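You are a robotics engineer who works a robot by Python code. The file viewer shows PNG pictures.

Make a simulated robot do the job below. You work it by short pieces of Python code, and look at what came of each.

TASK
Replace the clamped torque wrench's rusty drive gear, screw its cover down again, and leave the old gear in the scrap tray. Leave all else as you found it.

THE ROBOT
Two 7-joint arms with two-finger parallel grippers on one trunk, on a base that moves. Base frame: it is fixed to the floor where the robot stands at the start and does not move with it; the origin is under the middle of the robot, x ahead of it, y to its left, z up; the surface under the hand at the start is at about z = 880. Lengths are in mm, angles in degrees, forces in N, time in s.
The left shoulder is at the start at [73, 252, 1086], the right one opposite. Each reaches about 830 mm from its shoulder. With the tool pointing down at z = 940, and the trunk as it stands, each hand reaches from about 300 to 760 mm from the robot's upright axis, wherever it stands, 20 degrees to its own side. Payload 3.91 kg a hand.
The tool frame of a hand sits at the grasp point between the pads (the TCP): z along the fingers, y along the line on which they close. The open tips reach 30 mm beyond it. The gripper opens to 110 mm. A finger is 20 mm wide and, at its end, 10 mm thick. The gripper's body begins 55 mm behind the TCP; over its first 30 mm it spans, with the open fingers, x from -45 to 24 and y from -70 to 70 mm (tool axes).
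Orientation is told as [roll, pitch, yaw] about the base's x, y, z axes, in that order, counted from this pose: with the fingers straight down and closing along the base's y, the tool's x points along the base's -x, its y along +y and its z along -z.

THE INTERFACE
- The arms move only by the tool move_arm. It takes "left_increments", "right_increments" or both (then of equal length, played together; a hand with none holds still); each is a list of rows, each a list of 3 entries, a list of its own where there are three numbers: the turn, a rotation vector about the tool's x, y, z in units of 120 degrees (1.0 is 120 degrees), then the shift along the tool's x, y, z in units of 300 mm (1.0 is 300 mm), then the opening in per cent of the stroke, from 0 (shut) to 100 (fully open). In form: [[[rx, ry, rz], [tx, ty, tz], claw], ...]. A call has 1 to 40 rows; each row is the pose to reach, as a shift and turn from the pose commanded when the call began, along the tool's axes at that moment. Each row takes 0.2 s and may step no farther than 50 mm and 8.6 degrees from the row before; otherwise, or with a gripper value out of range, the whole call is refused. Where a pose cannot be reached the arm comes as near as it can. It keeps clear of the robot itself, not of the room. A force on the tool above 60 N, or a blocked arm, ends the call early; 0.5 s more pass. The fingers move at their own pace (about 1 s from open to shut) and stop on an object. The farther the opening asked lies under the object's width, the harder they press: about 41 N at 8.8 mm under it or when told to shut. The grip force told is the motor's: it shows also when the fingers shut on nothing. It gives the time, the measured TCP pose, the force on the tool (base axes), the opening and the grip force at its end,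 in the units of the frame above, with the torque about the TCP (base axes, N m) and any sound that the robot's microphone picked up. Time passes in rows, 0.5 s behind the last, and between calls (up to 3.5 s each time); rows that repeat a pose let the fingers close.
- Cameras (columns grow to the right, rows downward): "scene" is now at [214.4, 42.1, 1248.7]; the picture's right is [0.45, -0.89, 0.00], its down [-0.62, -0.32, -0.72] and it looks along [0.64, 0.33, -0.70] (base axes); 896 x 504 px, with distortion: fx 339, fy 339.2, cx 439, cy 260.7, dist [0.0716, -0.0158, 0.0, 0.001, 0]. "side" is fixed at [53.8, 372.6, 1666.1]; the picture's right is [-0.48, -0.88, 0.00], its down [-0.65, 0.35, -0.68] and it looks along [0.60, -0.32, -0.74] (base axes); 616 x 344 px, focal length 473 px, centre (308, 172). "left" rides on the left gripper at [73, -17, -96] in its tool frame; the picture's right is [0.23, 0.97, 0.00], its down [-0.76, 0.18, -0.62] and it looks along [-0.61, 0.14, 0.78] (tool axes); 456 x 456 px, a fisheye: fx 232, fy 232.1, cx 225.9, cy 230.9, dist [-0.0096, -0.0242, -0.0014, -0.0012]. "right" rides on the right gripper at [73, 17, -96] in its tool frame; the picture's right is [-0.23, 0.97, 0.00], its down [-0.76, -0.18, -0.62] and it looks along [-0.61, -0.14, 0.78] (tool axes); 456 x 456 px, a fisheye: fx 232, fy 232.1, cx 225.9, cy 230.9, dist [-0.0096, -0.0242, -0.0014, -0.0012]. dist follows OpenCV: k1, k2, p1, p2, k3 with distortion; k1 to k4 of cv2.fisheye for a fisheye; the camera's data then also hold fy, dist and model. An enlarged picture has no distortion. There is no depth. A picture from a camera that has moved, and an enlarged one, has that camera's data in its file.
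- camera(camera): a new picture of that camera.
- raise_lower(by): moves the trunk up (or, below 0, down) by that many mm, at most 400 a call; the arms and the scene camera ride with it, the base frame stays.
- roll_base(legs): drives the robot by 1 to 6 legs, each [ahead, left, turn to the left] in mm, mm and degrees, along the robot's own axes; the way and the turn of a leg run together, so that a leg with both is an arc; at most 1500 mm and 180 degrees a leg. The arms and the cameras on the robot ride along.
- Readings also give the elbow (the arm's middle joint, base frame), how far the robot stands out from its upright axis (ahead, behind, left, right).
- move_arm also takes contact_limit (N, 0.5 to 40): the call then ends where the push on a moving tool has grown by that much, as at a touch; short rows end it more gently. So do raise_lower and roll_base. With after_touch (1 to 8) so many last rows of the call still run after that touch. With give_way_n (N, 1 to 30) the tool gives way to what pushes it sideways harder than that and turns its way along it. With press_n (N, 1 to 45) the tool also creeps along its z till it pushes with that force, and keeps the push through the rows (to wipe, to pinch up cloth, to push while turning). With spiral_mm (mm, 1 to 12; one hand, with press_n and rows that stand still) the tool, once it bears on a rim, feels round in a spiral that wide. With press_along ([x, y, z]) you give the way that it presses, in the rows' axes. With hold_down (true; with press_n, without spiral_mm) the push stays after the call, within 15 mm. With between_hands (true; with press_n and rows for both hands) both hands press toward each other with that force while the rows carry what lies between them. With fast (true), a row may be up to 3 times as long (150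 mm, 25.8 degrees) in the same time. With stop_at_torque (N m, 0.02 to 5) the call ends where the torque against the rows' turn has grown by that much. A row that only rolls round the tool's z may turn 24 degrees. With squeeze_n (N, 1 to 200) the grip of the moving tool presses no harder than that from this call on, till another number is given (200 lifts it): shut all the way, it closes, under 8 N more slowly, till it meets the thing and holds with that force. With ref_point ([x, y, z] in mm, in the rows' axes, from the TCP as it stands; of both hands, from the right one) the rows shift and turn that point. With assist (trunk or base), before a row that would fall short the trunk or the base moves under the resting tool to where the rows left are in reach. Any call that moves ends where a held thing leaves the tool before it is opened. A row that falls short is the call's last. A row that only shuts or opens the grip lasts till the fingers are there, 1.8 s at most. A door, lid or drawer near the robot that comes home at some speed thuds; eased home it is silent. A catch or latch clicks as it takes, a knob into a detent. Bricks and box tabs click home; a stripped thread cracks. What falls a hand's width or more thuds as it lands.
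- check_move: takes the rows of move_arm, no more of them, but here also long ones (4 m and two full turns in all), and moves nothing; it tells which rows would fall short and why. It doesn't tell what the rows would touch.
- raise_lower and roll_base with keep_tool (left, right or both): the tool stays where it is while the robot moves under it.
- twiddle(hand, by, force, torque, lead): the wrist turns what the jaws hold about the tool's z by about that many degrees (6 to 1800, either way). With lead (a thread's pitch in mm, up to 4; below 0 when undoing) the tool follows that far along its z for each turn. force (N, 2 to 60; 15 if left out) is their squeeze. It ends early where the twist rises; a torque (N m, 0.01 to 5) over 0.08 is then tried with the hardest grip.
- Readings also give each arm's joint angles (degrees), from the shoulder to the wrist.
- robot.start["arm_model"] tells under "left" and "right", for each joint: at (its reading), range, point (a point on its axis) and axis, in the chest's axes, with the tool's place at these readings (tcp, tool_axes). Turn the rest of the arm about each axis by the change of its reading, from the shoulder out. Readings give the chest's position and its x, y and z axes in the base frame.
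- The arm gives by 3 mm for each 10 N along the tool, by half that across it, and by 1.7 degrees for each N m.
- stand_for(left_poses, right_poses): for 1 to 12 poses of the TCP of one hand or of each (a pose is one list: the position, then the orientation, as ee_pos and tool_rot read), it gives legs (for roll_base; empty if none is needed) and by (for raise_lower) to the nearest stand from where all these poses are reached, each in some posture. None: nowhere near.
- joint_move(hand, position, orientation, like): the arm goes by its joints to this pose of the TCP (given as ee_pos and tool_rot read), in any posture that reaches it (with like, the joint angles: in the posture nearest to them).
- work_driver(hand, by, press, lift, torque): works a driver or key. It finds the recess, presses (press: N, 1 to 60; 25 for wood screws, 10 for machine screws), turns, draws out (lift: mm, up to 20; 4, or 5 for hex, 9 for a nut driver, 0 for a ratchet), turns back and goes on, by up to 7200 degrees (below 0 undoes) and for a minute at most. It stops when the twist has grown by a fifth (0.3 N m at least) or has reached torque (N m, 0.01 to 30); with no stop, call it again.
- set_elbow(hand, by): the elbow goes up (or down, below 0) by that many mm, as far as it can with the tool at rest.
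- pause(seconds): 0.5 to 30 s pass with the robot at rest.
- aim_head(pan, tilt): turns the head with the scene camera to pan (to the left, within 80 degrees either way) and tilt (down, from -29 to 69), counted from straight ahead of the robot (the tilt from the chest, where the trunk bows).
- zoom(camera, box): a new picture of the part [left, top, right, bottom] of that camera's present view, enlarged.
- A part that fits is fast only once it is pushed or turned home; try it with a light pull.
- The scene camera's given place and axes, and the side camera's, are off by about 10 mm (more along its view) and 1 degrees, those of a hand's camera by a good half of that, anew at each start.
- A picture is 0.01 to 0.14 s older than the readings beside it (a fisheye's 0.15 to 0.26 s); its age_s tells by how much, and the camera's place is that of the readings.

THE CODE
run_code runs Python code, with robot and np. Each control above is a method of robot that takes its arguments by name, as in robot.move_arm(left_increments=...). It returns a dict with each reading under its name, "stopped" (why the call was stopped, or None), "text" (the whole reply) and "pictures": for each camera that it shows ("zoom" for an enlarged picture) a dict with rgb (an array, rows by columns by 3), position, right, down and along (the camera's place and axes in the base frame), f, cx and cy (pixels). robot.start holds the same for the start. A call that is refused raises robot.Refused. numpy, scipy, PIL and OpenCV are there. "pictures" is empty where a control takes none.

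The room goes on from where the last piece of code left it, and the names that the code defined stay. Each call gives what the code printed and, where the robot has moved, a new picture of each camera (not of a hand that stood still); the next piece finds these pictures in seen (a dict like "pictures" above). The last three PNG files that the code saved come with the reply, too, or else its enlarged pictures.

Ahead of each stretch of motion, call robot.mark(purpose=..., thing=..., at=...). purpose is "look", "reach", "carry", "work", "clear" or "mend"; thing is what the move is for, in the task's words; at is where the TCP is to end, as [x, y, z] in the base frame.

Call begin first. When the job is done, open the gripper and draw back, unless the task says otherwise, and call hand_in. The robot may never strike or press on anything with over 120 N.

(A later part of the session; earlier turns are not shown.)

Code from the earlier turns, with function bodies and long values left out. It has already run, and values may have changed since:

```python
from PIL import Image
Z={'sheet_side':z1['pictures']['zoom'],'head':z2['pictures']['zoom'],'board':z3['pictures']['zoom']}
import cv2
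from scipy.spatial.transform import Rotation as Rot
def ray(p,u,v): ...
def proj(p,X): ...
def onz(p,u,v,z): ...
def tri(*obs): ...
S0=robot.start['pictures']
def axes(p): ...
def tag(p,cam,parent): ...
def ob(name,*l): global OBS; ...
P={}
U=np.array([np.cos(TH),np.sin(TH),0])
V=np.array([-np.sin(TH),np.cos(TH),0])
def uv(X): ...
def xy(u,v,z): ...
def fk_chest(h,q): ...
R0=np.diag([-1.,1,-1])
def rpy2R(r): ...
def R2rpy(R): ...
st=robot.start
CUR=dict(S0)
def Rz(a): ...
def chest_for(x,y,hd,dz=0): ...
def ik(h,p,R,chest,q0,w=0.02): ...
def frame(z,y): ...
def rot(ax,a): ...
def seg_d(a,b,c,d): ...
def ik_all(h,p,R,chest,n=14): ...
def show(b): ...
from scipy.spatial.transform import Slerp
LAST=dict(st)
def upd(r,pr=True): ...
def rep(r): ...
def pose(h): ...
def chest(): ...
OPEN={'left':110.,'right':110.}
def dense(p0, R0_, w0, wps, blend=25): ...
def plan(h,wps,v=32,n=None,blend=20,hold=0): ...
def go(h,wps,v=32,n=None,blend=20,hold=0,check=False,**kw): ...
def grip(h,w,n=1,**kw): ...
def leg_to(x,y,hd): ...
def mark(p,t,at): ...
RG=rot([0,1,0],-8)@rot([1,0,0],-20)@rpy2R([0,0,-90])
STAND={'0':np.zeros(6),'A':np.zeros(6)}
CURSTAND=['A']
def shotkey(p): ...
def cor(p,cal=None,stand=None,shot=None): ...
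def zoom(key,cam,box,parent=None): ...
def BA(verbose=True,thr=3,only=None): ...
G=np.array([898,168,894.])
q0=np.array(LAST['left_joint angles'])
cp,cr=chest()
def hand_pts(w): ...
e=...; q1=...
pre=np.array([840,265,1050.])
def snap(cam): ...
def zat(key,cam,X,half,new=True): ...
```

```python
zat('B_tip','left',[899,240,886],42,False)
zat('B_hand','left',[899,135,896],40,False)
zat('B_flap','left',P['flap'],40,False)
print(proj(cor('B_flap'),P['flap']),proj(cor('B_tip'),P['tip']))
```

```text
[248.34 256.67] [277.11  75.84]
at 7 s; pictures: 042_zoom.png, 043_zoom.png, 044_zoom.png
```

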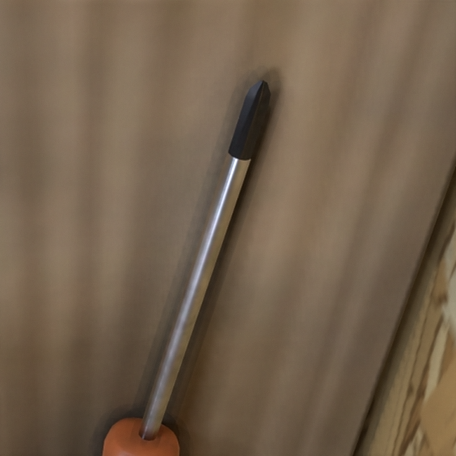

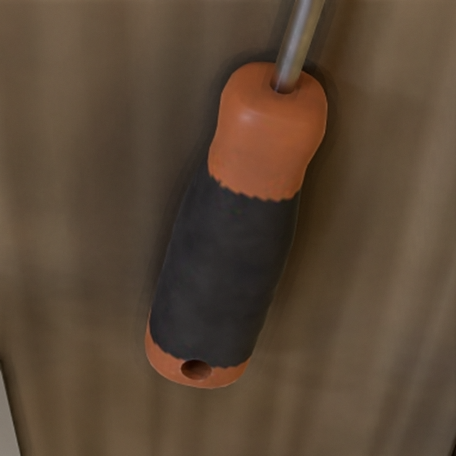

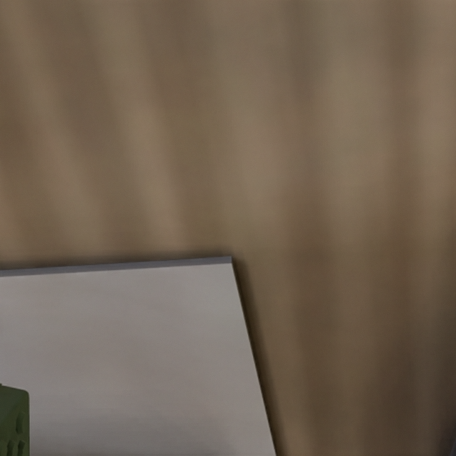

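```python
ob('tip',('B_tip',264,80,2));ob('neck',('B_hand',284,86,3));ob('flap',('B_flap',232,263))
ob('blk',('B_tip',240,154,2),('A_drv',244,186,2),('drv',146,247,2))
BA(only=['tip','neck','blk','flap','shBL','shTL','b1','b2','sF','sN'])
Bh=cor('B_hand')
for n,a,b in [('collar',(220,98),(327,118)),('waist',(208,160),(304,185)),('mid',(172,240),(285,268)),('thick',(153,300),(266,325)),('end',(145,345),(250,366))]:
    for z in (895,):
        A=onz(Bh,*a,z);Bq=onz(Bh,*b,z);print(n,(A+Bq)/2,np.linalg.norm(A-Bq))
print('butt top',onz(Bh,203,388,905),'hole',onz(Bh,196,369,909))
print('wall',uv(onz(cor('B_drv'),400,210,880)),uv(onz(cor('B_drv'),322,440,880)))
```

```text
scene [ 5.19 -3.04 13.38  1.98 -0.04  0.31] [2.15 1.61 1.45 0.25 0.26 0.21]
side [-5.12 -1.81  0.78  0.34  0.18 -1.15] [3.87 3.88 4.23 0.25 0.23 0.25]
left [ 0.75  1.41 -4.3  -0.06  0.18 -0.37] [1.92 1.84 1.75 0.26 0.23 0.22]
right [ 0.2   1.76 -4.78  0.04 -0.2   0.88] [1.79 1.5  2.01 0.27 0.25 0.24]
stand A [-0.84 -1.25 -0.16 -0.02  0.01  0.1 ] [1.26 1.17 0.75 0.09 0.09 0.16]
shots rms [0.11 0.05 0.03 0.04 0.13 0.07]
b1 [440.29 307.65 888.33] uv [502.64 189.37 888.33] [1.8  1.42 2.56]
b2 [529.63 330.67 888.  ] uv [594.89 189.61 888.  ] [2.16 1.56 2.66]
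blk [896.89 269.06 885.45] uv [935.56  39.19 885.45] [2.82 2.12 3.37]
flap [814.5  187.4  881.29] uv [835.55 -19.58 881.29] [2.29 1.75 2.8 ]
neck [900.84 182.82 889.11] uv [918.08 -45.35 889.11] [2.78 2.05 3.13]
sF [543.44 155.07 934.9 ] uv [564.9   16.04 934.9 ] [2.01 1.14 2.26]
sN [513.01 147.23 934.75] uv [533.48  15.96 934.75] [1.9  1.11 2.25]
shBL [631.24 140.11 880.73] uv [646.29 -20.14 880.73] [2.88 1.34 3.09]
shTL [ 774.34  176.53 1143.03] uv [ 793.95  -20.2  1143.03] [4.   1.91 2.28]
tip [896.65 284.79 884.04] uv [939.21  54.49 884.04] [2.83 2.11 3.34]
rms 0.3510674901163835
collar [898.63 180.62 895.  ] 26.80359030970028
waist [900.75 159.9  895.  ] 26.595992986671924
mid [902.44 129.48 895.  ] 33.96881427208419
thick [903.97 104.31 895.  ] 35.817297897106386
end [905.77  83.72 895.  ] 34.67174268484628
butt top [907.14  81.22 905.  ] hole [900.9   95.64 909.  ]
wall [992.79 -36.71 880.  ] [ 994.22 -206.57  880.  ]
at 7 s; pictures: none, as the robot has not moved
```

```python
dD=np.array([-8,210,-12.]);dD/=np.linalg.norm(dD)
G=np.array([901.5,161,893.])
zt=np.array([np.sin(np.radians(7)),-np.sin(np.radians(18)),0]);zt[2]=-np.sqrt(1-zt@zt)
RG=frame(zt,np.cross(zt,dD));print(RG,R2rpy(RG))
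for k in (22,24,26):
    p=G-zt*k;hp=hand_pts(46)@RG.T+p;print(k,p,'minz',hp[:,2].min(),'maxu',(hp@U).max())
pG=G-zt*25
q,e,pts,mg=ik('left',pG,RG,chest(),LAST['left_joint angles']);print(q,pts[3],seg_d(pts[3],pts[5],P['shBL'],P['shTL']),seg_d(pG,pts[5],P['shBL'],P['shTL']))
wp=[(pG-zt*75+[-6,8,0],RG,52),(pG-zt*28,RG,48)]
go('left',wp,check=True)
```

```text
[[-0.01  0.99  0.12]
 [ 0.95  0.04 -0.31]
 [-0.31  0.11 -0.94]] [  6.87 -18.19 -89.6 ]
22 [898.82 167.8  913.75] minz 878.5803233654486 maxu 970.276465157773
24 [898.58 168.42 915.64] minz 880.4667552993657 maxu 970.1929323209517
26 [898.33 169.03 917.52] minz 882.3531872332826 maxu 970.1093994841304
[117.69  21.   -80.76  47.46  92.4  -77.53 -51.26] [ 615.27  392.65 1077.07] 109.1811456267097 122.52811248387215
every row is in reach
at 7 s; pictures: scene, side
```

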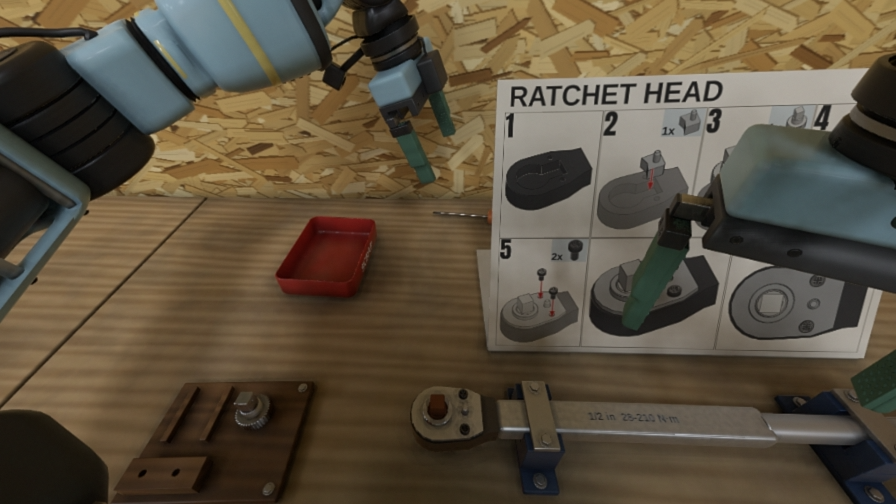

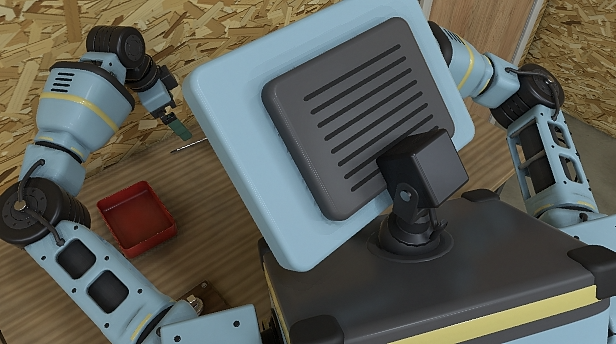

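```python
zt=np.array([np.sin(np.radians(3.5)),-np.sin(np.radians(18)),0]);zt[2]=-np.sqrt(1-zt@zt)
RG=frame(zt,np.cross(zt,dD));pG=G-zt*23
hp=hand_pts(44)@RG.T+pG;print('minz',hp[:,2].min(),'maxu',(hp@U).max())
mark('reach','screwdriver',pG)
go('left',[(pG-zt*80+[-10,12,0],RG,52),(pG-zt*32,RG,44)],v=28)
zat('C_hand','left',[900,165,893],75);
```

```text
minz 881.6201784759447 maxu 975.2564943734653
t 8.8 stopped: None
  left [896.3, 176.6, 944.3] uv [912.15 -50.26 944.3 ] [3.3, -18.1, -88.5] F [0.3, 0.1, -0.1] T [0.01, 0.01, 0.01] w 44.6 0.0 q [120.4, 19.5, -80.0, 42.3, 95.1, -83.2, -53.6]
  right [561.4, -16.8, 1075.6] uv [ 539.86 -154.94 1075.6 ] [-0.1, 0.0, -12.1] F [0.3, -0.7, 0.5] T [0.07, -0.02, -0.02] w 110.2 0.1 q [129.4, 21.9, -68.9, 105.3, -74.8, 110.9, -92.2]
  > left joints allow a turn about the tool's z of: [110.0, -230.0]
at 9 s; pictures: scene, left, side, 049_zoom.png
```

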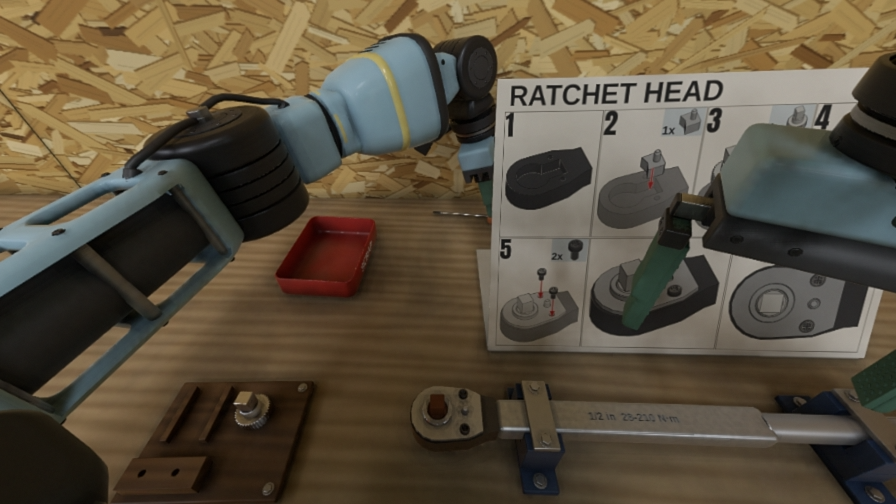

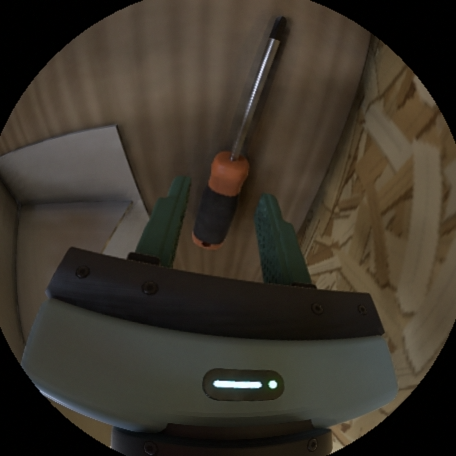

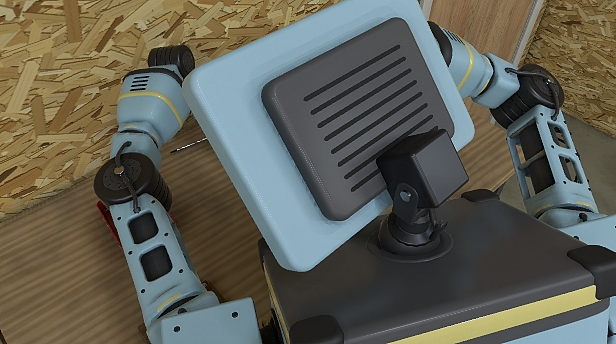

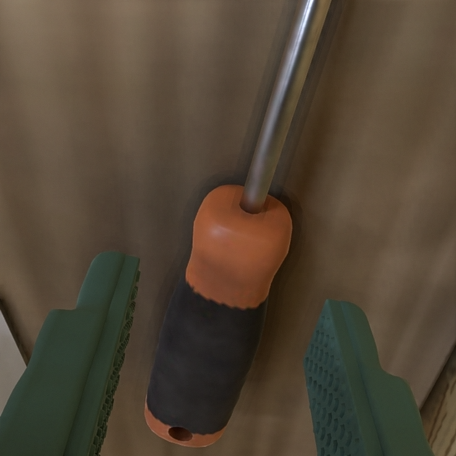

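```python
def mount(p,pt,Rt): return Rt.T@(p['position']-pt),Rt.T@p['PR']
for h in ('left','right'):
    print(h,mount(S0[h],np.array(st[h+'_ee_pos']),rpy2R(st[h+'_tool_rot'])))
np.set_printoptions(precision=3)
print(mount(CUR['left'],*pose('left')))
np.set_printoptions(precision=2)
zat('C_tip','left',P['blk'],40,False);zat('C_flap','left',P['flap'],40,False)
pt,Rt=pose('left')
zat('C_fing','left',pt+Rt@[10,0,30],60,False)
for s in(-1,1): print(proj(cor('C_fing'),pt+Rt@[10,s*22.3,30]),proj(cor('C_fing'),pt+Rt@[-10,s*22.3,30]))
print(proj(cor('C_hand'),P['neck']),proj(cor('C_tip'),P['tip']),proj(cor('C_tip'),P['blk']),proj(cor('C_flap'),P['flap']))
```

```text
left (array([ 73.06, -16.07, -95.13]), array([[ 0.23, -0.76, -0.61],
       [ 0.97,  0.18,  0.14],
       [ 0.  , -0.62,  0.78]]))
right (array([ 72.53,  17.57, -94.2 ]), array([[-0.23, -0.76, -0.61],
       [ 0.97, -0.18, -0.14],
       [ 0.  , -0.62,  0.78]]))
(array([ 73.208, -15.152, -96.922]), array([[ 0.227, -0.762, -0.607],
       [ 0.974,  0.176,  0.142],
       [-0.001, -0.623,  0.782]]))
[105.53 218.26] [ 90.71 312.09]
[344.32 270.81] [311.93 356.78]
[250.32 194.32] [ 77.03 131.88] [ 54.49 203.92] [282.3 281.9]
at 9 s; pictures: 051_zoom.png, 052_zoom.png, 053_zoom.png
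```

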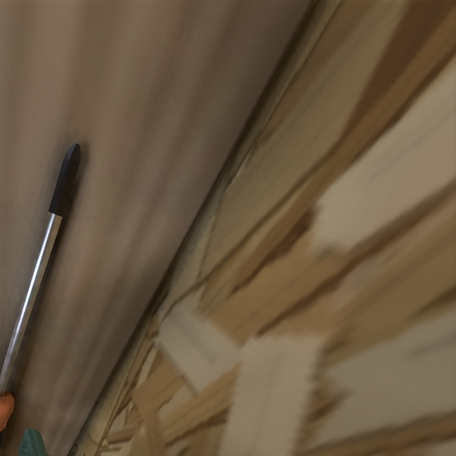

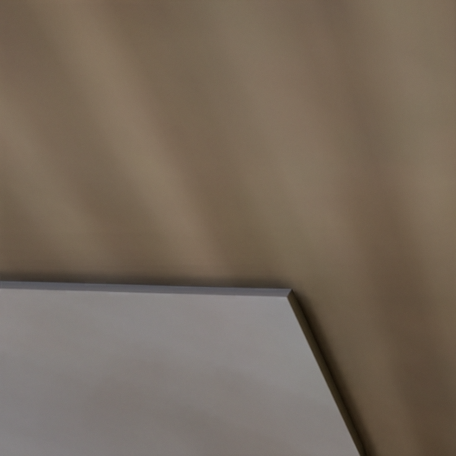

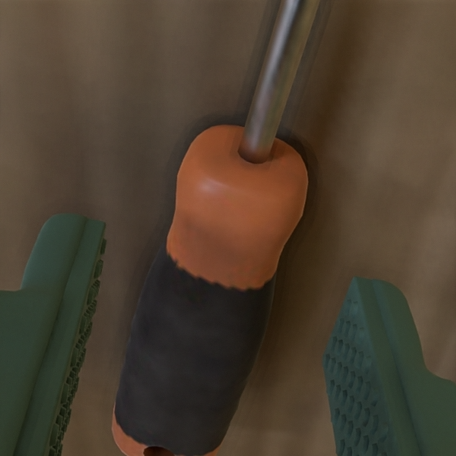

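```python
TP={}
for keys,pp,rr in [(['board_l','l_top','l_clamp','l_right','0left'],[357.9,340.3,1142.6],[0,-.1,.1]),(['A_lboard','A_lhead'],[577.3,396.3,1142.6],[0,0,-11.9]),(['B_drv','B_tip','B_hand','B_flap'],[840.5,265.6,1050.0],[8.3,-20.0,-92.9]),(['C_hand','C_tip','C_flap','C_fing'],[896.3,176.6,944.3],[3.3,-18.1,-88.5]),(['head_r','r_top','r_clamp2','r_board','0right'],[426.7,-67.8,1075.6],[0,0,-.1]),(['A_rhead'],[561.7,-17.0,1075.4],[-.1,.1,-12.1])]:
    for k in keys:
        TP[k]=(np.array(pp),rpy2R(rr));m=mount(Z[k],*TP[k]);print(k,Z[k]['position'],m[0],Rot.from_matrix(m[1]).as_euler('xyz',degrees=True))
p=snap('right');m=mount(p,*pose('right'));print(m[0],Rot.from_matrix(m[1]).as_euler('xyz',degrees=True))
print(robot.camera(camera='left')['text'])
```

```text
board_l [ 284.7  324.1 1237.6] [ 73.06 -16.07 -95.13] [-38.55  -0.02  76.94]
l_top [ 284.7  324.1 1237.6] [ 73.06 -16.07 -95.13] [-38.55  -0.02  76.94]
l_clamp [ 284.7  324.1 1237.6] [ 73.06 -16.07 -95.13] [-38.55  -0.02  76.94]
l_right [ 284.7  324.1 1237.6] [ 73.06 -16.07 -95.13] [-38.55  -0.02  76.94]
0left [ 284.7  324.1 1237.6] [ 73.06 -16.07 -95.13] [-38.55  -0.02  76.94]
A_lboard [ 505.   396.5 1238.1] [ 70.79 -14.71 -95.5 ] [-38.65  -0.04  64.94]
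A_lhead [ 505.   396.5 1238.1] [ 70.79 -14.71 -95.5 ] [-38.65  -0.04  64.94]
B_drv [ 815.6  367.2 1111.7] [ 73.06 -16.38 -95.62] [-38.55  -0.    76.9 ]
B_tip [ 815.6  367.2 1111.7] [ 73.06 -16.38 -95.62] [-38.55  -0.    76.9 ]
B_hand [ 815.6  367.2 1111.7] [ 73.06 -16.38 -95.62] [-38.55  -0.    76.9 ]
B_flap [ 815.6  367.2 1111.7] [ 73.06 -16.38 -95.62] [-38.55  -0.    76.9 ]
C_hand [ 873.   275.4 1012.7] [ 73.21 -15.15 -96.92] [-38.56   0.07  76.9 ]
C_tip [ 873.   275.4 1012.7] [ 73.21 -15.15 -96.92] [-38.56   0.07  76.9 ]
C_flap [ 873.   275.4 1012.7] [ 73.21 -15.15 -96.92] [-38.56   0.07  76.9 ]
C_fing [ 873.   275.4 1012.7] [ 73.21 -15.15 -96.92] [-38.56   0.07  76.9 ]
head_r [ 354.2  -50.1 1169.8] [ 72.53  17.57 -94.2 ] [-38.52  -0.06 103.05]
r_top [ 354.2  -50.1 1169.8] [ 72.53  17.57 -94.2 ] [-38.52  -0.06 103.05]
r_clamp2 [ 354.2  -50.1 1169.8] [ 72.53  17.57 -94.2 ] [-38.52  -0.06 103.05]
r_board [ 354.2  -50.1 1169.8] [ 72.53  17.57 -94.2 ] [-38.52  -0.06 103.05]
0right [ 354.2  -50.1 1169.8] [ 72.53  17.57 -94.2 ] [-38.52  -0.06 103.05]
A_rhead [ 494.2   16.  1169.4] [ 73.08  17.95 -93.9 ] [-38.62   0.04  91.05]
[ 73.02  17.93 -94.03] [-38.5    0.08 103.16]
taken
at 9 s; pictures: none, as the robot has not moved
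```

```python
for k,p in Z.items(): p['PR']=axes(p)
def zoom(key,cam,box,parent=None):
    r=robot.zoom(camera=cam,box=[float(b) for b in box]);p=r['pictures']['zoom']
    Z[key]=tag(p,cam,p);p['stand']=CURSTAND[0];return p
print(np.abs(axes(Z['C_tip'])-axes(CUR['left'])).max(),np.abs(axes(Z['r_board'])-axes(S0['right'])).max())
r=upd(robot.pause(seconds=0.5));p=snap('left');print(p['position'],mount(p,*pose('left'))[0])
ob('neck',('C_fing',255,153,4));ob('tip',('C_tip',77,144,2));ob('blk',('C_tip',55,212,2));ob('flap',('C_flap',288,296,2))
BA(only=['tip','neck','blk','flap','shBL','shTL','b1','b2','sF','sN'])
pt,Rt=pose('left')
for s in(-1,1): print(proj(cor('C_fing'),pt+Rt@[10,s*22.3,30]),proj(cor('C_fing'),pt+Rt@[-10,s*22.3,30]))
```

```text
0.0 0.0
t 9.3 stopped: None
  left [896.3, 176.6, 944.5] uv [912.15 -50.26 944.5 ] [3.4, -18.1, -88.7] F [0.1, -0.2, -0.6] T [0.0, 0.0, 0.01] w 44.6 0.0 q [120.4, 19.5, -80.0, 42.4, 95.1, -83.2, -53.6]
  right [561.4, -16.9, 1075.6] uv [ 539.83 -155.04 1075.6 ] [-0.1, 0.1, -12.1] F [0.1, 0.2, -0.4] T [0.01, -0.02, 0.0] w 110.2 0.0 q [129.3, 21.9, -68.9, 105.3, -74.8, 110.9, -92.2]
[ 872.9  275.4 1012.9] [ 73.14 -15.43 -96.95]
scene [ 2.78 -3.32 13.1   1.97 -0.05  0.47] [2.06 1.53 1.33 0.21 0.23 0.21]
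side [-6.72 -0.16 -1.18  0.44  0.27 -1.08] [3.76 3.72 3.86 0.24 0.22 0.24]
left [ 1.13 -0.03 -5.64 -0.37  0.16 -0.34] [1.86 1.76 1.65 0.23 0.2  0.22]
right [-0.11  1.28 -5.54 -0.01 -0.26  0.9 ] [1.61 1.48 2.04 0.25 0.25 0.24]
stand A [-0.97  0.33 -0.3   0.    0.03 -0.03] [1.25 1.19 0.73 0.09 0.09 0.15]
shots rms [0.04 0.09 0.06 0.07 0.03 0.05]
b1 [440.46 308.59 888.03] uv [503.04 190.24 888.03] [1.9  1.53 2.55]
b2 [530.11 331.46 887.61] uv [595.56 190.26 887.61] [2.33 1.68 2.57]
blk [898.16 268.98 885.13] uv [936.77  38.8  885.13] [2.56 2.07 2.49]
flap [815.22 187.15 881.16] uv [836.18 -20.01 881.16] [2.28 1.71 2.13]
neck [901.89 182.25 889.13] uv [918.96 -46.16 889.13] [2.58 2.   2.35]
sF [543.24 155.56 934.92] uv [564.84  16.56 934.92] [2.2  1.12 2.18]
sN [512.75 147.79 934.75] uv [533.37  16.57 934.75] [2.08 1.09 2.19]
shBL [631.32 140.32 880.57] uv [646.42 -19.96 880.57] [3.04 1.3  2.88]
shTL [ 774.72  176.76 1143.29] uv [ 794.37  -20.08 1143.29] [3.98 1.88 2.04]
tip [898.07 284.63 883.57] uv [940.55  53.99 883.57] [2.57 2.06 2.43]
rms 0.34574622659573306
[104.52 228.3 ] [ 89.91 320.43]
[341.44 280.13] [309.44 364.58]
at 9 s; pictures: scene, side
```

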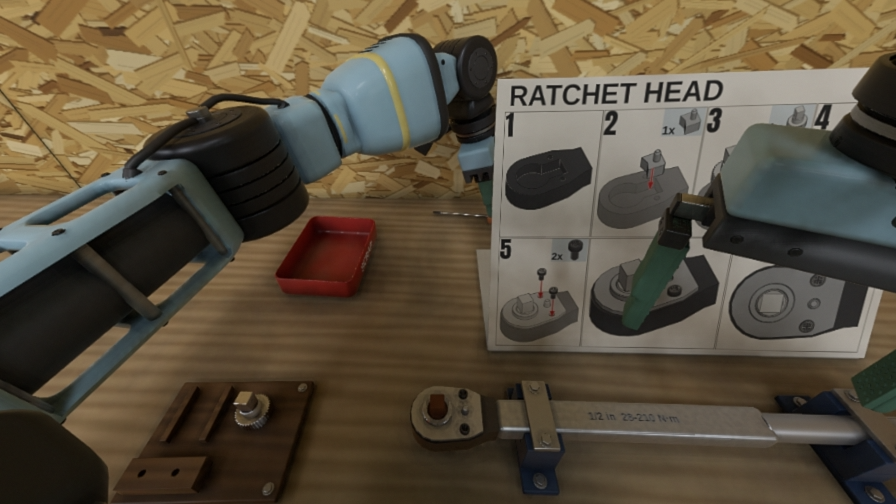

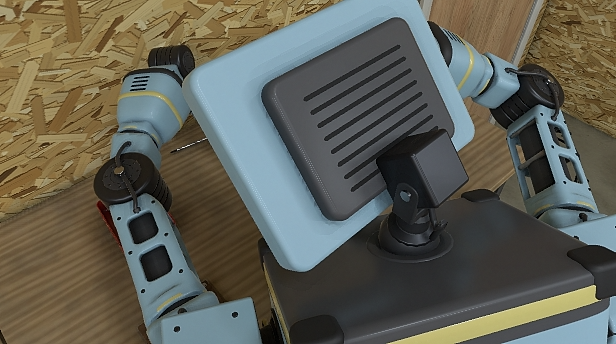

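```python
G=np.array([901.3,161,892.5]);pG=G-zt*22.5
mark('reach','screwdriver',pG)
r=go('left',[(pG,RG,42)],n=5,contact_limit=5)
if r['stopped'] is None or True:
    if r['stopped']:
        pt,Rt=pose('left');go('left',[(pt-zt*1.5,RG)],n=1)
    grip('left',0)
GRASP_DRV=pose('left')
zat('D_hand','left',G,90);
```

```text
t 11.4 stopped: None
  left [901.3, 169.7, 915.3] uv [915.29 -58.18 915.3 ] [2.8, -18.0, -88.4] F [0.2, 0.6, 0.5] T [-0.02, 0.01, 0.02] w 43.0 0.0 q [117.9, 16.9, -79.6, 38.0, 94.3, -81.3, -56.1]
  right [561.4, -16.9, 1075.6] uv [ 539.83 -155.04 1075.6 ] [-0.1, 0.0, -12.1] F [-0.2, -1.1, 0.8] T [0.03, -0.03, 0.06] w 110.2 0.1 q [129.4, 21.9, -68.9, 105.3, -74.8, 110.9, -92.2]
  > left joints allow a turn about the tool's z of: [110.0, -230.0]
t 11.9 stopped: None
  left [901.3, 169.4, 915.6] uv [915.22 -58.47 915.6 ] [2.9, -18.0, -88.5] F [0.0, -1.0, 0.9] T [0.0, -0.02, 0.05] w 26.2 41.1 q [118.0, 16.7, -79.6, 37.6, 94.2, -81.5, -56.2]
  right [561.4, -16.9, 1075.6] uv [ 539.83 -155.04 1075.6 ] [-0.1, 0.0, -12.1] F [-1.0, 0.0, -0.7] T [0.01, -0.01, 0.0] w 110.2 0.1 q [129.4, 21.9, -68.9, 105.3, -74.8, 110.9, -92.2]
  > left joints allow a turn about the tool's z of: [110.0, -230.0]
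at 12 s; pictures: scene, left, side, 062_zoom.png
```

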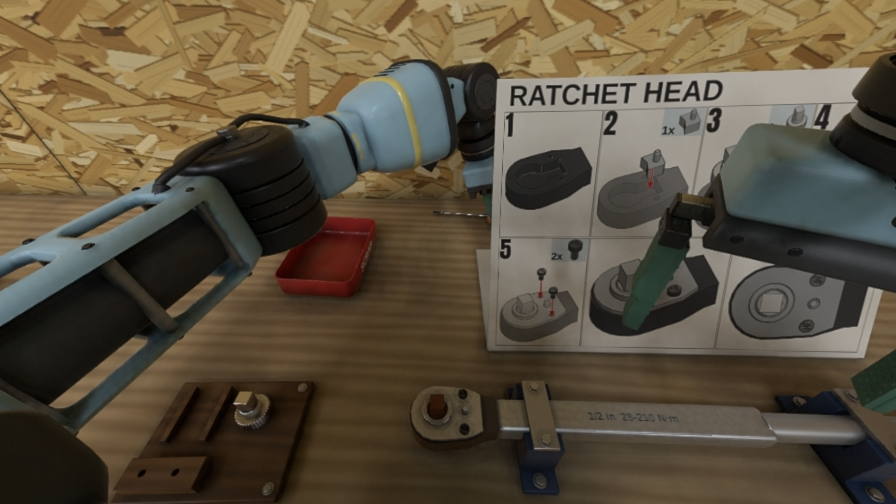

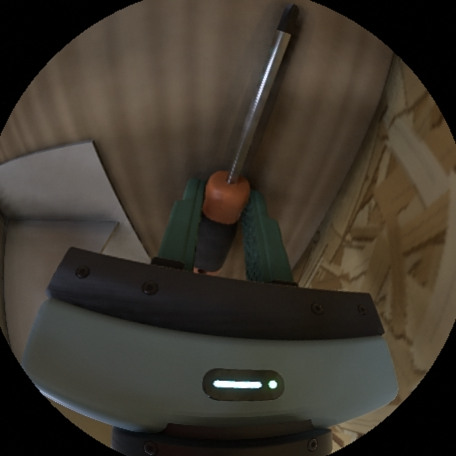

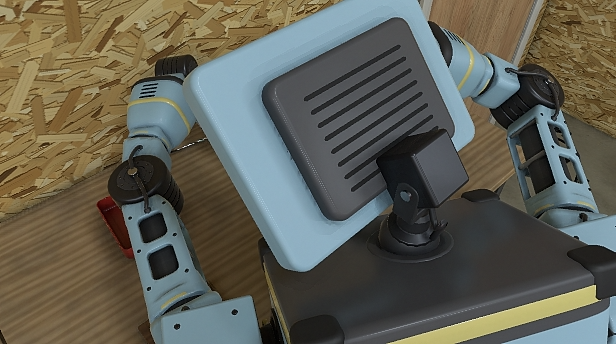

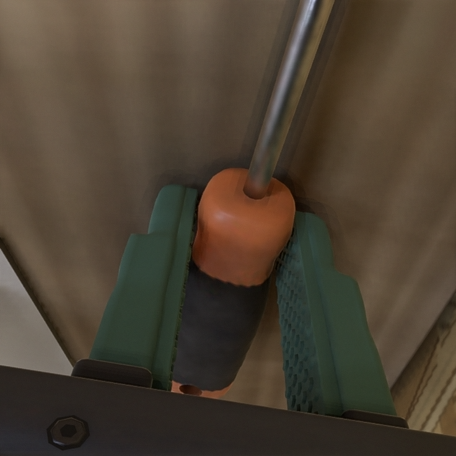

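```python
pt,Rt=GRASP_DRV
zoom('D_tip','left',[255,2,325,72])
tipW=P['tip'].copy();buttW=np.array([906,74,896.5])
tipL=Rt.T@(tipW-pt);buttL=Rt.T@(buttW-pt);dL=(tipL-buttL)/np.linalg.norm(tipL-buttL);print(tipL,buttL,dL)
qLn=[135,26,-95,108,103,-88,90];qRn=[149,0,-89,76,-62,97,-115]
for stand in [(70,40,0),(60,70,7),(70,90,12),(90,30,5),(85,55,10)]:
    ch=chest_for(*stand);print(stand,uv([stand[0],stand[1],0]))
    for n,p,yaw in [('sN',xy(533,16,965),14),('hole2',xy(513,297,935),14),('tray',xy(785,210,930),14)]:
        q,e,pts,mg=ik('left',p,rpy2R([0,0,yaw]),ch,qLn);print('  ',n,'e %.1f mg %.0f'%(e,mg),q.round(0))
    q,e,pts,mg=ik('right',xy(565,16,1125),rpy2R([0,0,14]),ch,qRn);print('   R','e %.1f mg %.0f'%(e,mg),q.round(0),pts[3].round(0),'clr',seg_d(pts[3],pts[5],P['shTL'],P['shTL']-V*420))
```

```text
[119.53   0.05  -5.16] [-84.91  -0.21  47.72] [ 0.97  0.   -0.25]
(70, 40, 0) [77.71 21.47  0.  ]
   sN e 0.0 mg 27 [135.  32. -95. 112. 102. -88.  94.]
   hole2 e 0.0 mg 11 [122.  85. -84. 133.  95. -96.  62.]
   tray e 0.0 mg 25 [128.  40. -98.  62.  96. -90.  36.]
   R e 0.0 mg 12 [ 150.  -11.  -91.   57.  -62.  100. -124.] [ 418. -119. 1246.] clr 288.77841355755095
(60, 70, 7) [75.43 53.01  0.  ]
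   sN e 0.0 mg 28 [135.  17. -95. 100. 103. -87.  89.]
   hole2 e 0.0 mg 17 [130.  67. -93. 127.  96. -92.  67.]
   tray e 0.0 mg 25 [126.  21. -97.  44.  97. -90.  31.]
   R e 0.0 mg 16 [ 150.    4.  -92.   72.  -62.   99. -117.] [ 448. -131. 1251.] clr 288.77917257862276
(70, 90, 12) [90.06 69.92  0.  ]
   sN e 0.0 mg 28 [134.   8. -94.  95. 103. -87.  88.]
   hole2 e 0.0 mg 18 [131.  58. -95. 126.  97. -90.  70.]
   tray e 0.0 mg 24 [125.  10. -96.  37.  97. -91.  29.]
   R e 0.0 mg 16 [ 151.   15.  -91.   84.  -62.   99. -111.] [ 482. -140. 1251.] clr 288.780325983929
(90, 30, 5) [94.62  6.84  0.  ]
   sN e 0.0 mg 28 [135.  28. -94. 112. 103. -87.  93.]
   hole2 e 0.0 mg 12 [126.  81. -87. 132.  96. -95.  61.]
   tray e 0.0 mg 25 [128.  35. -98.  61.  97. -90.  34.]
   R e 0.0 mg 16 [ 151.   -4.  -90.   68.  -61.   99. -115.] [ 461. -136. 1252.] clr 288.7797679152938
(85, 55, 10) [95.95 32.3   0.  ]
   sN e 0.0 mg 28 [135.  17. -94. 104. 103. -87.  90.]
   hole2 e 0.0 mg 15 [130.  68. -93. 129.  96. -92.  65.]
   tray e 0.0 mg 25 [127.  22. -97.  50.  97. -90.  32.]
   R e 0.0 mg 16 [ 151.    7.  -90.   79.  -61.   99. -110.] [ 484. -142. 1253.] clr 288.78045566584296
at 12 s; pictures: 064_zoom.png
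```

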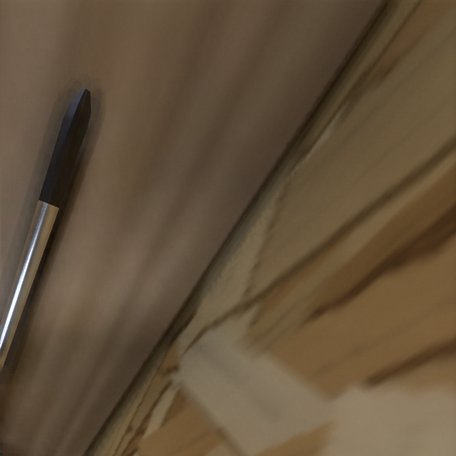

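```python
def rob(p,base=None):
    x,y,hd=base or LAST['robot x, y, heading'];return np.array([x,y,0])+Rz(hd)@np.array(p,float)
def go2(wl,wr,v=32,nl=None,nr=None,check=False,delay_l=0,delay_r=0,blend=20,**kw):
    L=plan('left',wl,v,nl,blend);R=plan('right',wr,v,nr,blend)
    L=[[[0,0,0],[0,0,0],OPEN['left']/1.1]]*delay_l+L;R=[[[0,0,0],[0,0,0],OPEN['right']/1.1]]*delay_r+R
    n=max(len(L),len(R));L+=[L[-1]]*(n-len(L));R+=[R[-1]]*(n-len(R))
    if check:
        print(n,robot.check_move(left_increments=L,right_increments=R)['text']);return L,R
    r=robot.move_arm(left_increments=L,right_increments=R,**kw);OPEN['left']=L[-1][2]*1.1;OPEN['right']=R[-1][2]*1.1
    return upd(r)
def rowpose(h,row):
    p,R=pose(h);return p+R@np.array(row[1])*300,R@Rot.from_rotvec(np.radians(np.array(row[0])*120)).as_matrix()
gripL=tipL-dL*(tipL@dL-np.array([0,0,22.5])@dL)
def handover(base=None):
    hd=(base or LAST['robot x, y, heading'])[2]
    d=Rz(hd)@np.array([0,.7071,-.7071]);yl=Rz(hd)@np.array([1.,0,0])
    A=np.array([dL,[0,1,0],np.cross(dL,[0,1,0])]).T;Bm=np.array([d,yl,np.cross(d,yl)]).T
    RL=Rot.from_matrix(Bm@np.linalg.inv(A)).as_matrix();g=rob([430,65,1065],base)
    pL=g-RL@gripL
    RR=Rz(hd)@rot([1,0,0],45)@R0
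    pR=pL+RL@buttL+d*28
    return pL,RL,pR,RR,d
pL,RL,pR,RR,d=handover();print(pL,R2rpy(RL),pR,R2rpy(RR),RR[:,2],d)
for h,p,R,q in(('left',pL,RL,qLn),('right',pR,RR,qRn),('right',pR-90*d,RR,qRn)):
    q,e,pts,mg=ik(h,p,R,chest(),q);print(h,e,mg,q.round(0),pts[3])
pt,Rt=pose('left')
def mixR(A,B,t): return Slerp([0,1],Rot.from_matrix([A,B]))(t).as_matrix()
wl=[(pt+[-6,14,55],Rt),(np.array([850,300,1020.]),Rt),(np.array([740,340,1060.]),mixR(Rt,RL,.35)),(pL,RL)]
wr=[(pR-90*d,RR,56)]
L,Rr=go2(wl,wr,v=34,check=True,nr=12)
sheetpts=np.array([P['shBL']+(P['shTL']-P['shBL'])*a-V*b for a in np.linspace(0,1,30) for b in np.linspace(0,420,43)])
for l,r_ in list(zip(L,Rr))[::2]:
    p,R=rowpose('left',l);b=p+R@buttL;t=p+R@tipL;p2,R2=rowpose('right',r_);hp=hand_pts(r_[2]*1.1)@R2.T+p2
    print(p.round(0),'butt-sheet %.0f'%np.linalg.norm(sheetpts-b,axis=1).min(),'butt u,v',uv(b)[:2].round(0),'tip',uv(t).round(0),'butt-right %.0f'%np.linalg.norm(hp-b,axis=1).min())
```

```text
[ 602.02  135.03 1078.65] [  -0.05  -59.5  -101.73] [ 588.7    72.01 1107.8 ] [ 45.    0.  -11.8] [ 0.14  0.69 -0.71] [ 0.14  0.69 -0.71]
left 0.00031021339113681553 23.690355365525292 [ 97.  47. -44. 120. 111. -66. -21.] [ 556.39  545.66 1012.87]
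right 0.00011025947679798672 34.34924725266265 [125.  29. -68. 110. -73.  67. -96.] [ 445.45 -319.71 1123.23]
right 7.403870381607141e-05 37.0934020996886 [ 130.   36.  -62.  107.  -62.   75. -101.] [ 414.44 -350.99 1148.2 ]
19 every row is in reach
[900. 171. 923.] butt-sheet 206 butt u,v [ 896. -150.] tip [940.  56. 891.] butt-right 353
[892. 193. 974.] butt-sheet 178 butt u,v [ 893. -127.] tip [937.  79. 942.] butt-right 335
[870. 249. 998.] butt-sheet 160 butt u,v [885. -67.] tip [930. 139. 966.] butt-right 327
[ 842.  302. 1022.] butt-sheet 134 butt u,v [870. -10.] tip [916. 196. 988.] butt-right 321
[ 785.  324. 1044.] butt-sheet 83 butt u,v [816.  26.] tip [869. 225. 995.] butt-right 281
[ 729.  323. 1062.] butt-sheet 61 butt u,v [757.  41.] tip [817. 230. 998.] butt-right 238
[ 693.  269. 1066.] butt-sheet 54 butt u,v [705.   1.] tip [769. 177. 991.] butt-right 174
[ 656.  216. 1071.] butt-sheet 103 butt u,v [654. -38.] tip [720. 123. 985.] butt-right 112
[ 620.  162. 1076.] butt-sheet 154 butt u,v [604. -75.] tip [671.  68. 980.] butt-right 62
[ 602.  135. 1079.] butt-sheet 180 butt u,v [580. -93.] tip [645.  41. 978.] butt-right 51
at 12 s; pictures: scene, side
```

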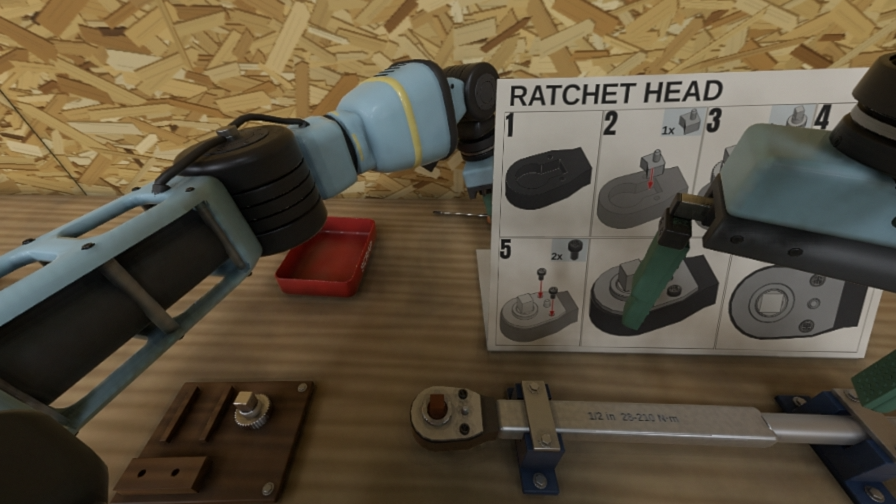

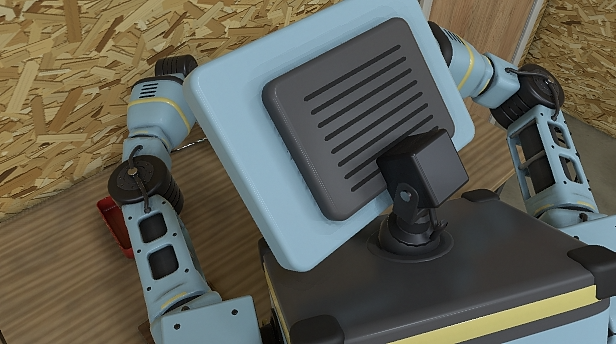

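```python
def handover(base=None):
    hd=(base or LAST['robot x, y, heading'])[2]
    d=Rz(hd)@np.array([0,.7071,-.7071]);yl=Rz(hd)@np.array([1.,0,0])
    A=np.array([dL,[0,1,0],np.cross(dL,[0,1,0])]).T;Bm=np.array([d,yl,np.cross(d,yl)]).T
    RL=Rot.from_matrix(Bm@np.linalg.inv(A)).as_matrix();g=rob([430,65,1085],base)
    pL=g-RL@gripL
    RR=Rz(hd)@rot([1,0,0],45)@R0
    pR=pL+RL@buttL+d*28
    return pL,RL,pR,RR,d
pL,RL,pR,RR,d=handover()
wl=[(pt+[-6,14,55],Rt),(np.array([850,305,1025.]),Rt),(np.array([725,345,1075.]),mixR(Rt,RL,.35)),(pL,RL)]
wr=[(pR-85*d,RR,56)]
mark('carry','screwdriver',pL)
r=go2(wl,wr,v=32,nr=12);print(LAST['left_elbow'])
if r['stopped'] is None and LAST['left_grip_width']>20 and LAST['left_elbow'][2]>1010:
    standB=(65,65,7)
    mark('carry','screwdriver',handover(standB)[0])
    upd(robot.roll_base(legs=[leg_to(*standB)]));print(LAST['robot x, y, heading'])
```

```text
t 16.3 stopped: None
  left [603.0, 136.3, 1098.3] uv [ 617.98  -16.86 1098.3 ] [0.0, -59.7, -101.7] F [-0.6, 0.2, -0.1] T [0.03, 0.02, 0.01] w 26.3 40.3 q [120.3, 54.5, -68.7, 118.9, 125.5, -53.8, -28.2]
  right [576.9, 14.9, 1188.7] uv [ 562.71 -128.06 1188.7 ] [45.1, 0.1, -11.6] F [-0.3, 0.3, -0.7] T [-0.02, 0.03, -0.02] w 56.2 0.0 q [128.2, 31.9, -55.3, 104.0, -64.2, 80.6, -98.7]
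  > left joints allow a turn about the tool's z of: [150.0, -230.0]
  > right joints allow a turn about the tool's z of: [300.0, -80.0]
[546.0, 575.8, 1090.0]
t 18.1 stopped: None
  left [481.7, 206.0, 1097.5] uv [ 517.66   80.64 1097.5 ] [0.1, -59.5, -83.0] F [-0.2, -0.2, -0.2] T [0.0, 0.03, -0.02] w 26.3 40.7 q [120.3, 54.5, -68.7, 118.9, 125.5, -53.9, -28.2]
  right [497.3, 81.2, 1188.9] uv [ 501.95  -44.15 1188.9 ] [45.2, 0.1, 7.0] F [-0.2, 0.4, 0.6] T [0.0, -0.03, 0.01] w 56.2 0.1 q [128.2, 31.9, -55.3, 104.0, -64.3, 80.6, -98.7]
[58.0, 63.9, 6.6]
at 18 s; pictures: scene, right, left, side
```

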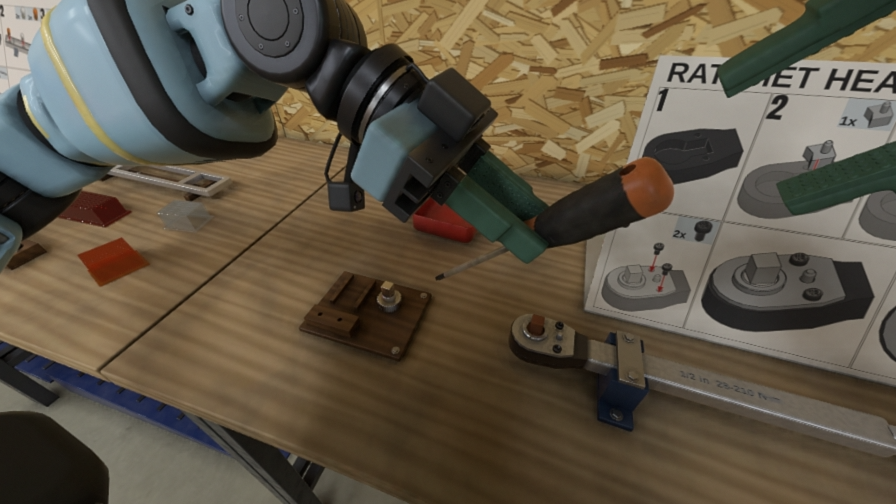

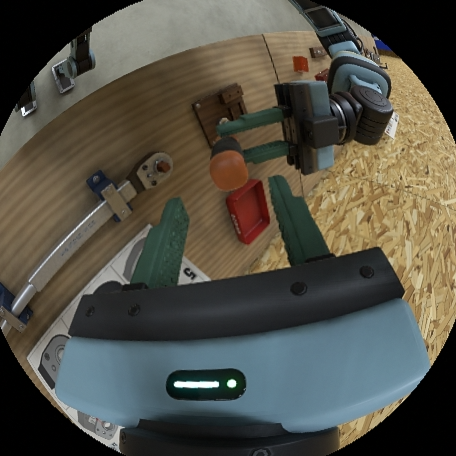

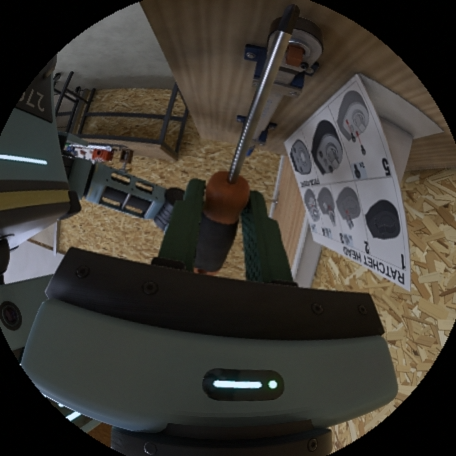

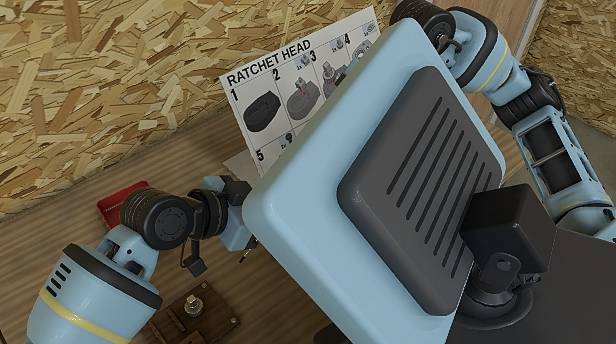

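```python
STAND['B']=np.zeros(6);CURSTAND[0]='B'
zoom('E_s','scene',[425,145,690,295]);zoom('E_r','right',[190,110,290,210]);zoom('E_sd','side',[215,230,305,280])
```

```text
at 18 s; pictures: 070_zoom.png, 071_zoom.png, 072_zoom.png
```

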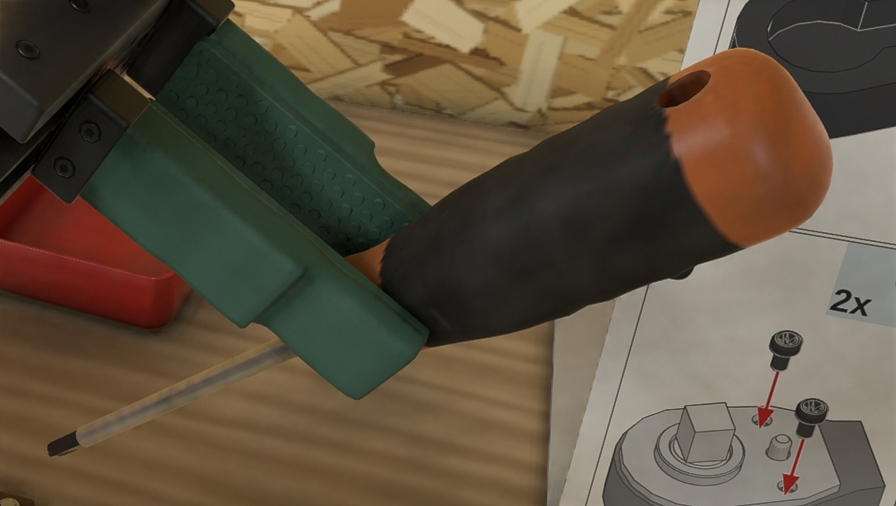

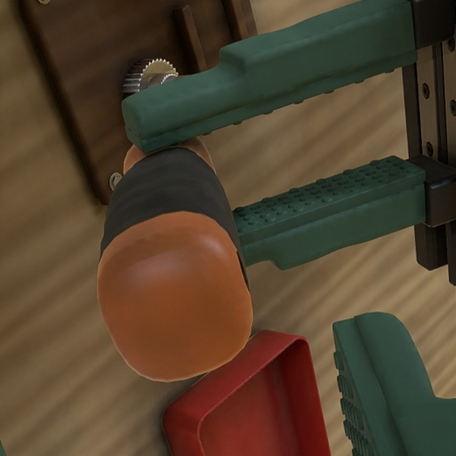

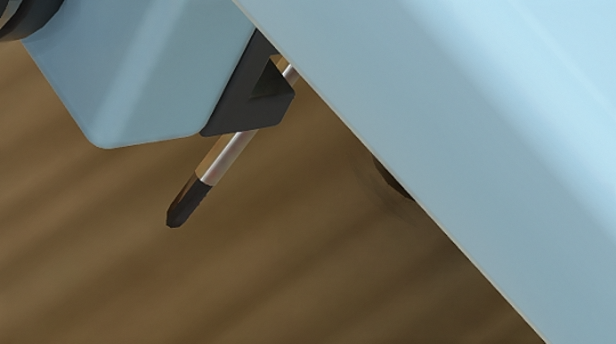

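```python
zoom('E_shead','scene',[495,300,665,435]);zoom('E_rhead','right',[85,145,180,230]);zoom('E_l','left',[255,2,325,72])
```

```text
at 18 s; pictures: 073_zoom.png, 074_zoom.png, 075_zoom.png
```

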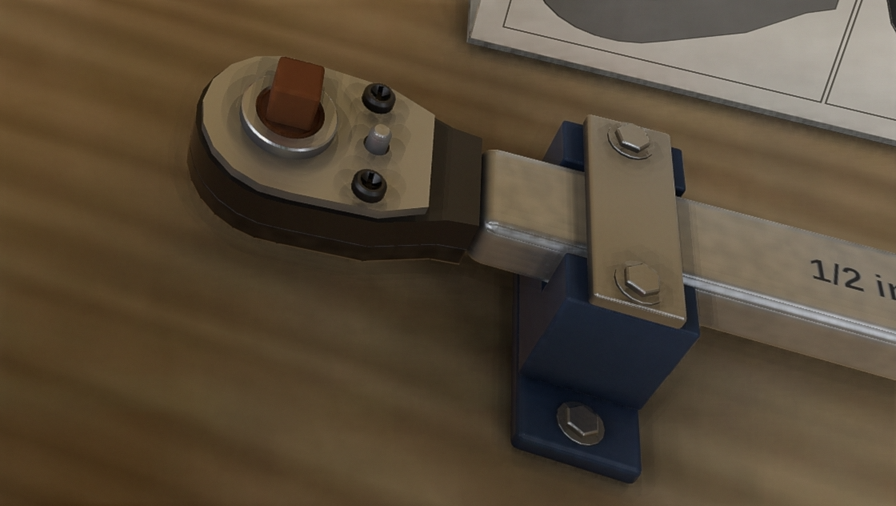

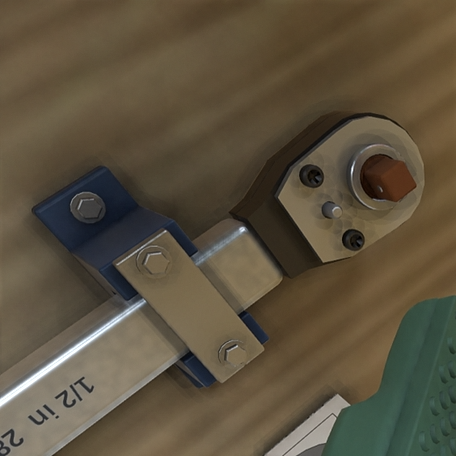

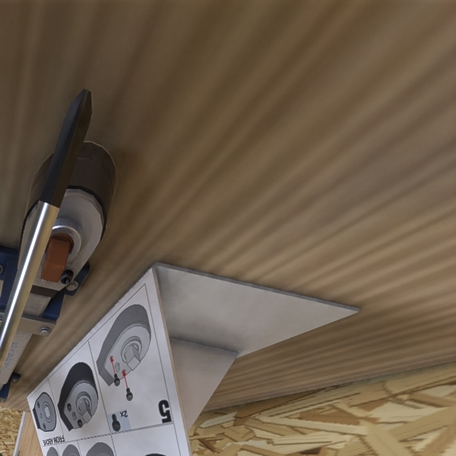

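```python
ob('sF',('E_shead',380,94),('E_rhead',354,241));ob('sN',('E_shead',371,181),('E_rhead',313,177))
ob('pin',('E_shead',381,130),('E_rhead',336,212));ob('sq',('E_shead',298,78,2),('E_rhead',397,180,3))
ob('c1F',('E_shead',631,134),('E_rhead',235,356));ob('c1N',('E_shead',642,279),('E_rhead',155,263));ob('c1foot',('E_shead',581,420),('E_rhead',89,208))
ob('shBL',('E_shead',467,38,2),('E_rhead',338,395,2));ob('flap',('E_l',360,309,2))
ob('tipE',('E_s',49,453,2),('E_sd',169,226,2),('E_l',86,89,2));ob('blkE',('E_s',78,439,2),('E_sd',204,180,2),('E_l',49,205,2))
BA(only=['tipE','blkE','sF','sN','pin','sq'])
pt,Rt=pose('left');print('tip in left',Rt.T@(P['tipE']-pt),tipL)
def draw(key,items,name,scale=1,base=None):
    p=cor(key);im=np.ascontiguousarray((base if base is not None else p['rgb']).copy())
    if scale!=1: im=cv2.resize(im,None,fx=scale,fy=scale,interpolation=cv2.INTER_CUBIC)
    for it in items:
        it=np.atleast_2d(np.array(it,float));px=np.array([(proj(p,x)+0.0)*scale for x in it])
        if len(px)==1: cv2.drawMarker(im,tuple(np.round(px[0]).astype(int).tolist()),(0,255,255),cv2.MARKER_CROSS,9,1)
        else: cv2.polylines(im,[np.round(px*16).astype(np.int32)],False,(0,255,0),1,cv2.LINE_AA,4)
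    Image.fromarray(im).save(name);return im
def circ(c,n,r,k=48):
    n=np.array(n,float);n/=np.linalg.norm(n);a=np.cross(n,[1,0.1,0.03]);a/=np.linalg.norm(a);b=np.cross(n,a)
    t=np.linspace(0,2*np.pi,k+1)[:,None];return c+r*(np.cos(t)*a+np.sin(t)*b)
tp=pt+Rt@tipL;bt=pt+Rt@buttL;dd=Rt@dL
for k in('E_s','E_r'): draw(k,[[tp,bt],bt,circ(bt+dd*12,dd,16),circ(bt+dd*45,dd,16)],k+'.png')
```

```text
scene [ 3.36 -3.44 13.6   1.92 -0.14  0.48] [1.42 1.32 0.92 0.19 0.18 0.16]
side [-5.35 -1.69  0.44  0.32  0.2  -1.1 ] [3.04 3.18 3.25 0.2  0.18 0.2 ]
left [-0.   -0.65 -5.86 -0.41  0.23 -0.32] [1.29 1.51 1.06 0.22 0.15 0.16]
right [ 0.31  1.48 -5.25  0.04 -0.21  0.83] [1.23 1.34 1.12 0.22 0.18 0.19]
stand A [-1.5   0.29 -0.29  0.01  0.02 -0.04] [0.99 1.01 0.69 0.09 0.08 0.14]
stand B [ 0.11  0.54 -0.21 -0.03 -0.01 -0.13] [0.94 1.19 0.81 0.1  0.09 0.2 ]
shots rms [0.03 0.08 0.06 0.07 0.02 0.05]
blkE [ 475.1   261.27 1009.71] uv [ 524.92  135.83 1009.71] [1.51 1.3  1.5 ]
pin [527.17 150.76 938.96] uv [548.08  15.88 938.96] [1.59 1.03 1.46]
sF [542.41 155.4  935.51] uv [563.99  16.61 935.51] [1.64 1.04 1.48]
sN [512.05 147.67 935.57] uv [532.66  16.62 935.57] [1.55 1.02 1.46]
sq [520.28 174.71 952.86] uv [547.32  40.79 952.86] [1.56 1.07 1.42]
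tipE [474.54 271.76 997.45] uv [526.96 146.12 997.45] [1.54 1.29 1.54]
rms 0.3781320208411556
tip in left [119.77   0.92  -6.2 ] [119.53   0.05  -5.16]
at 18 s; pictures: E_s.png, E_r.png
```

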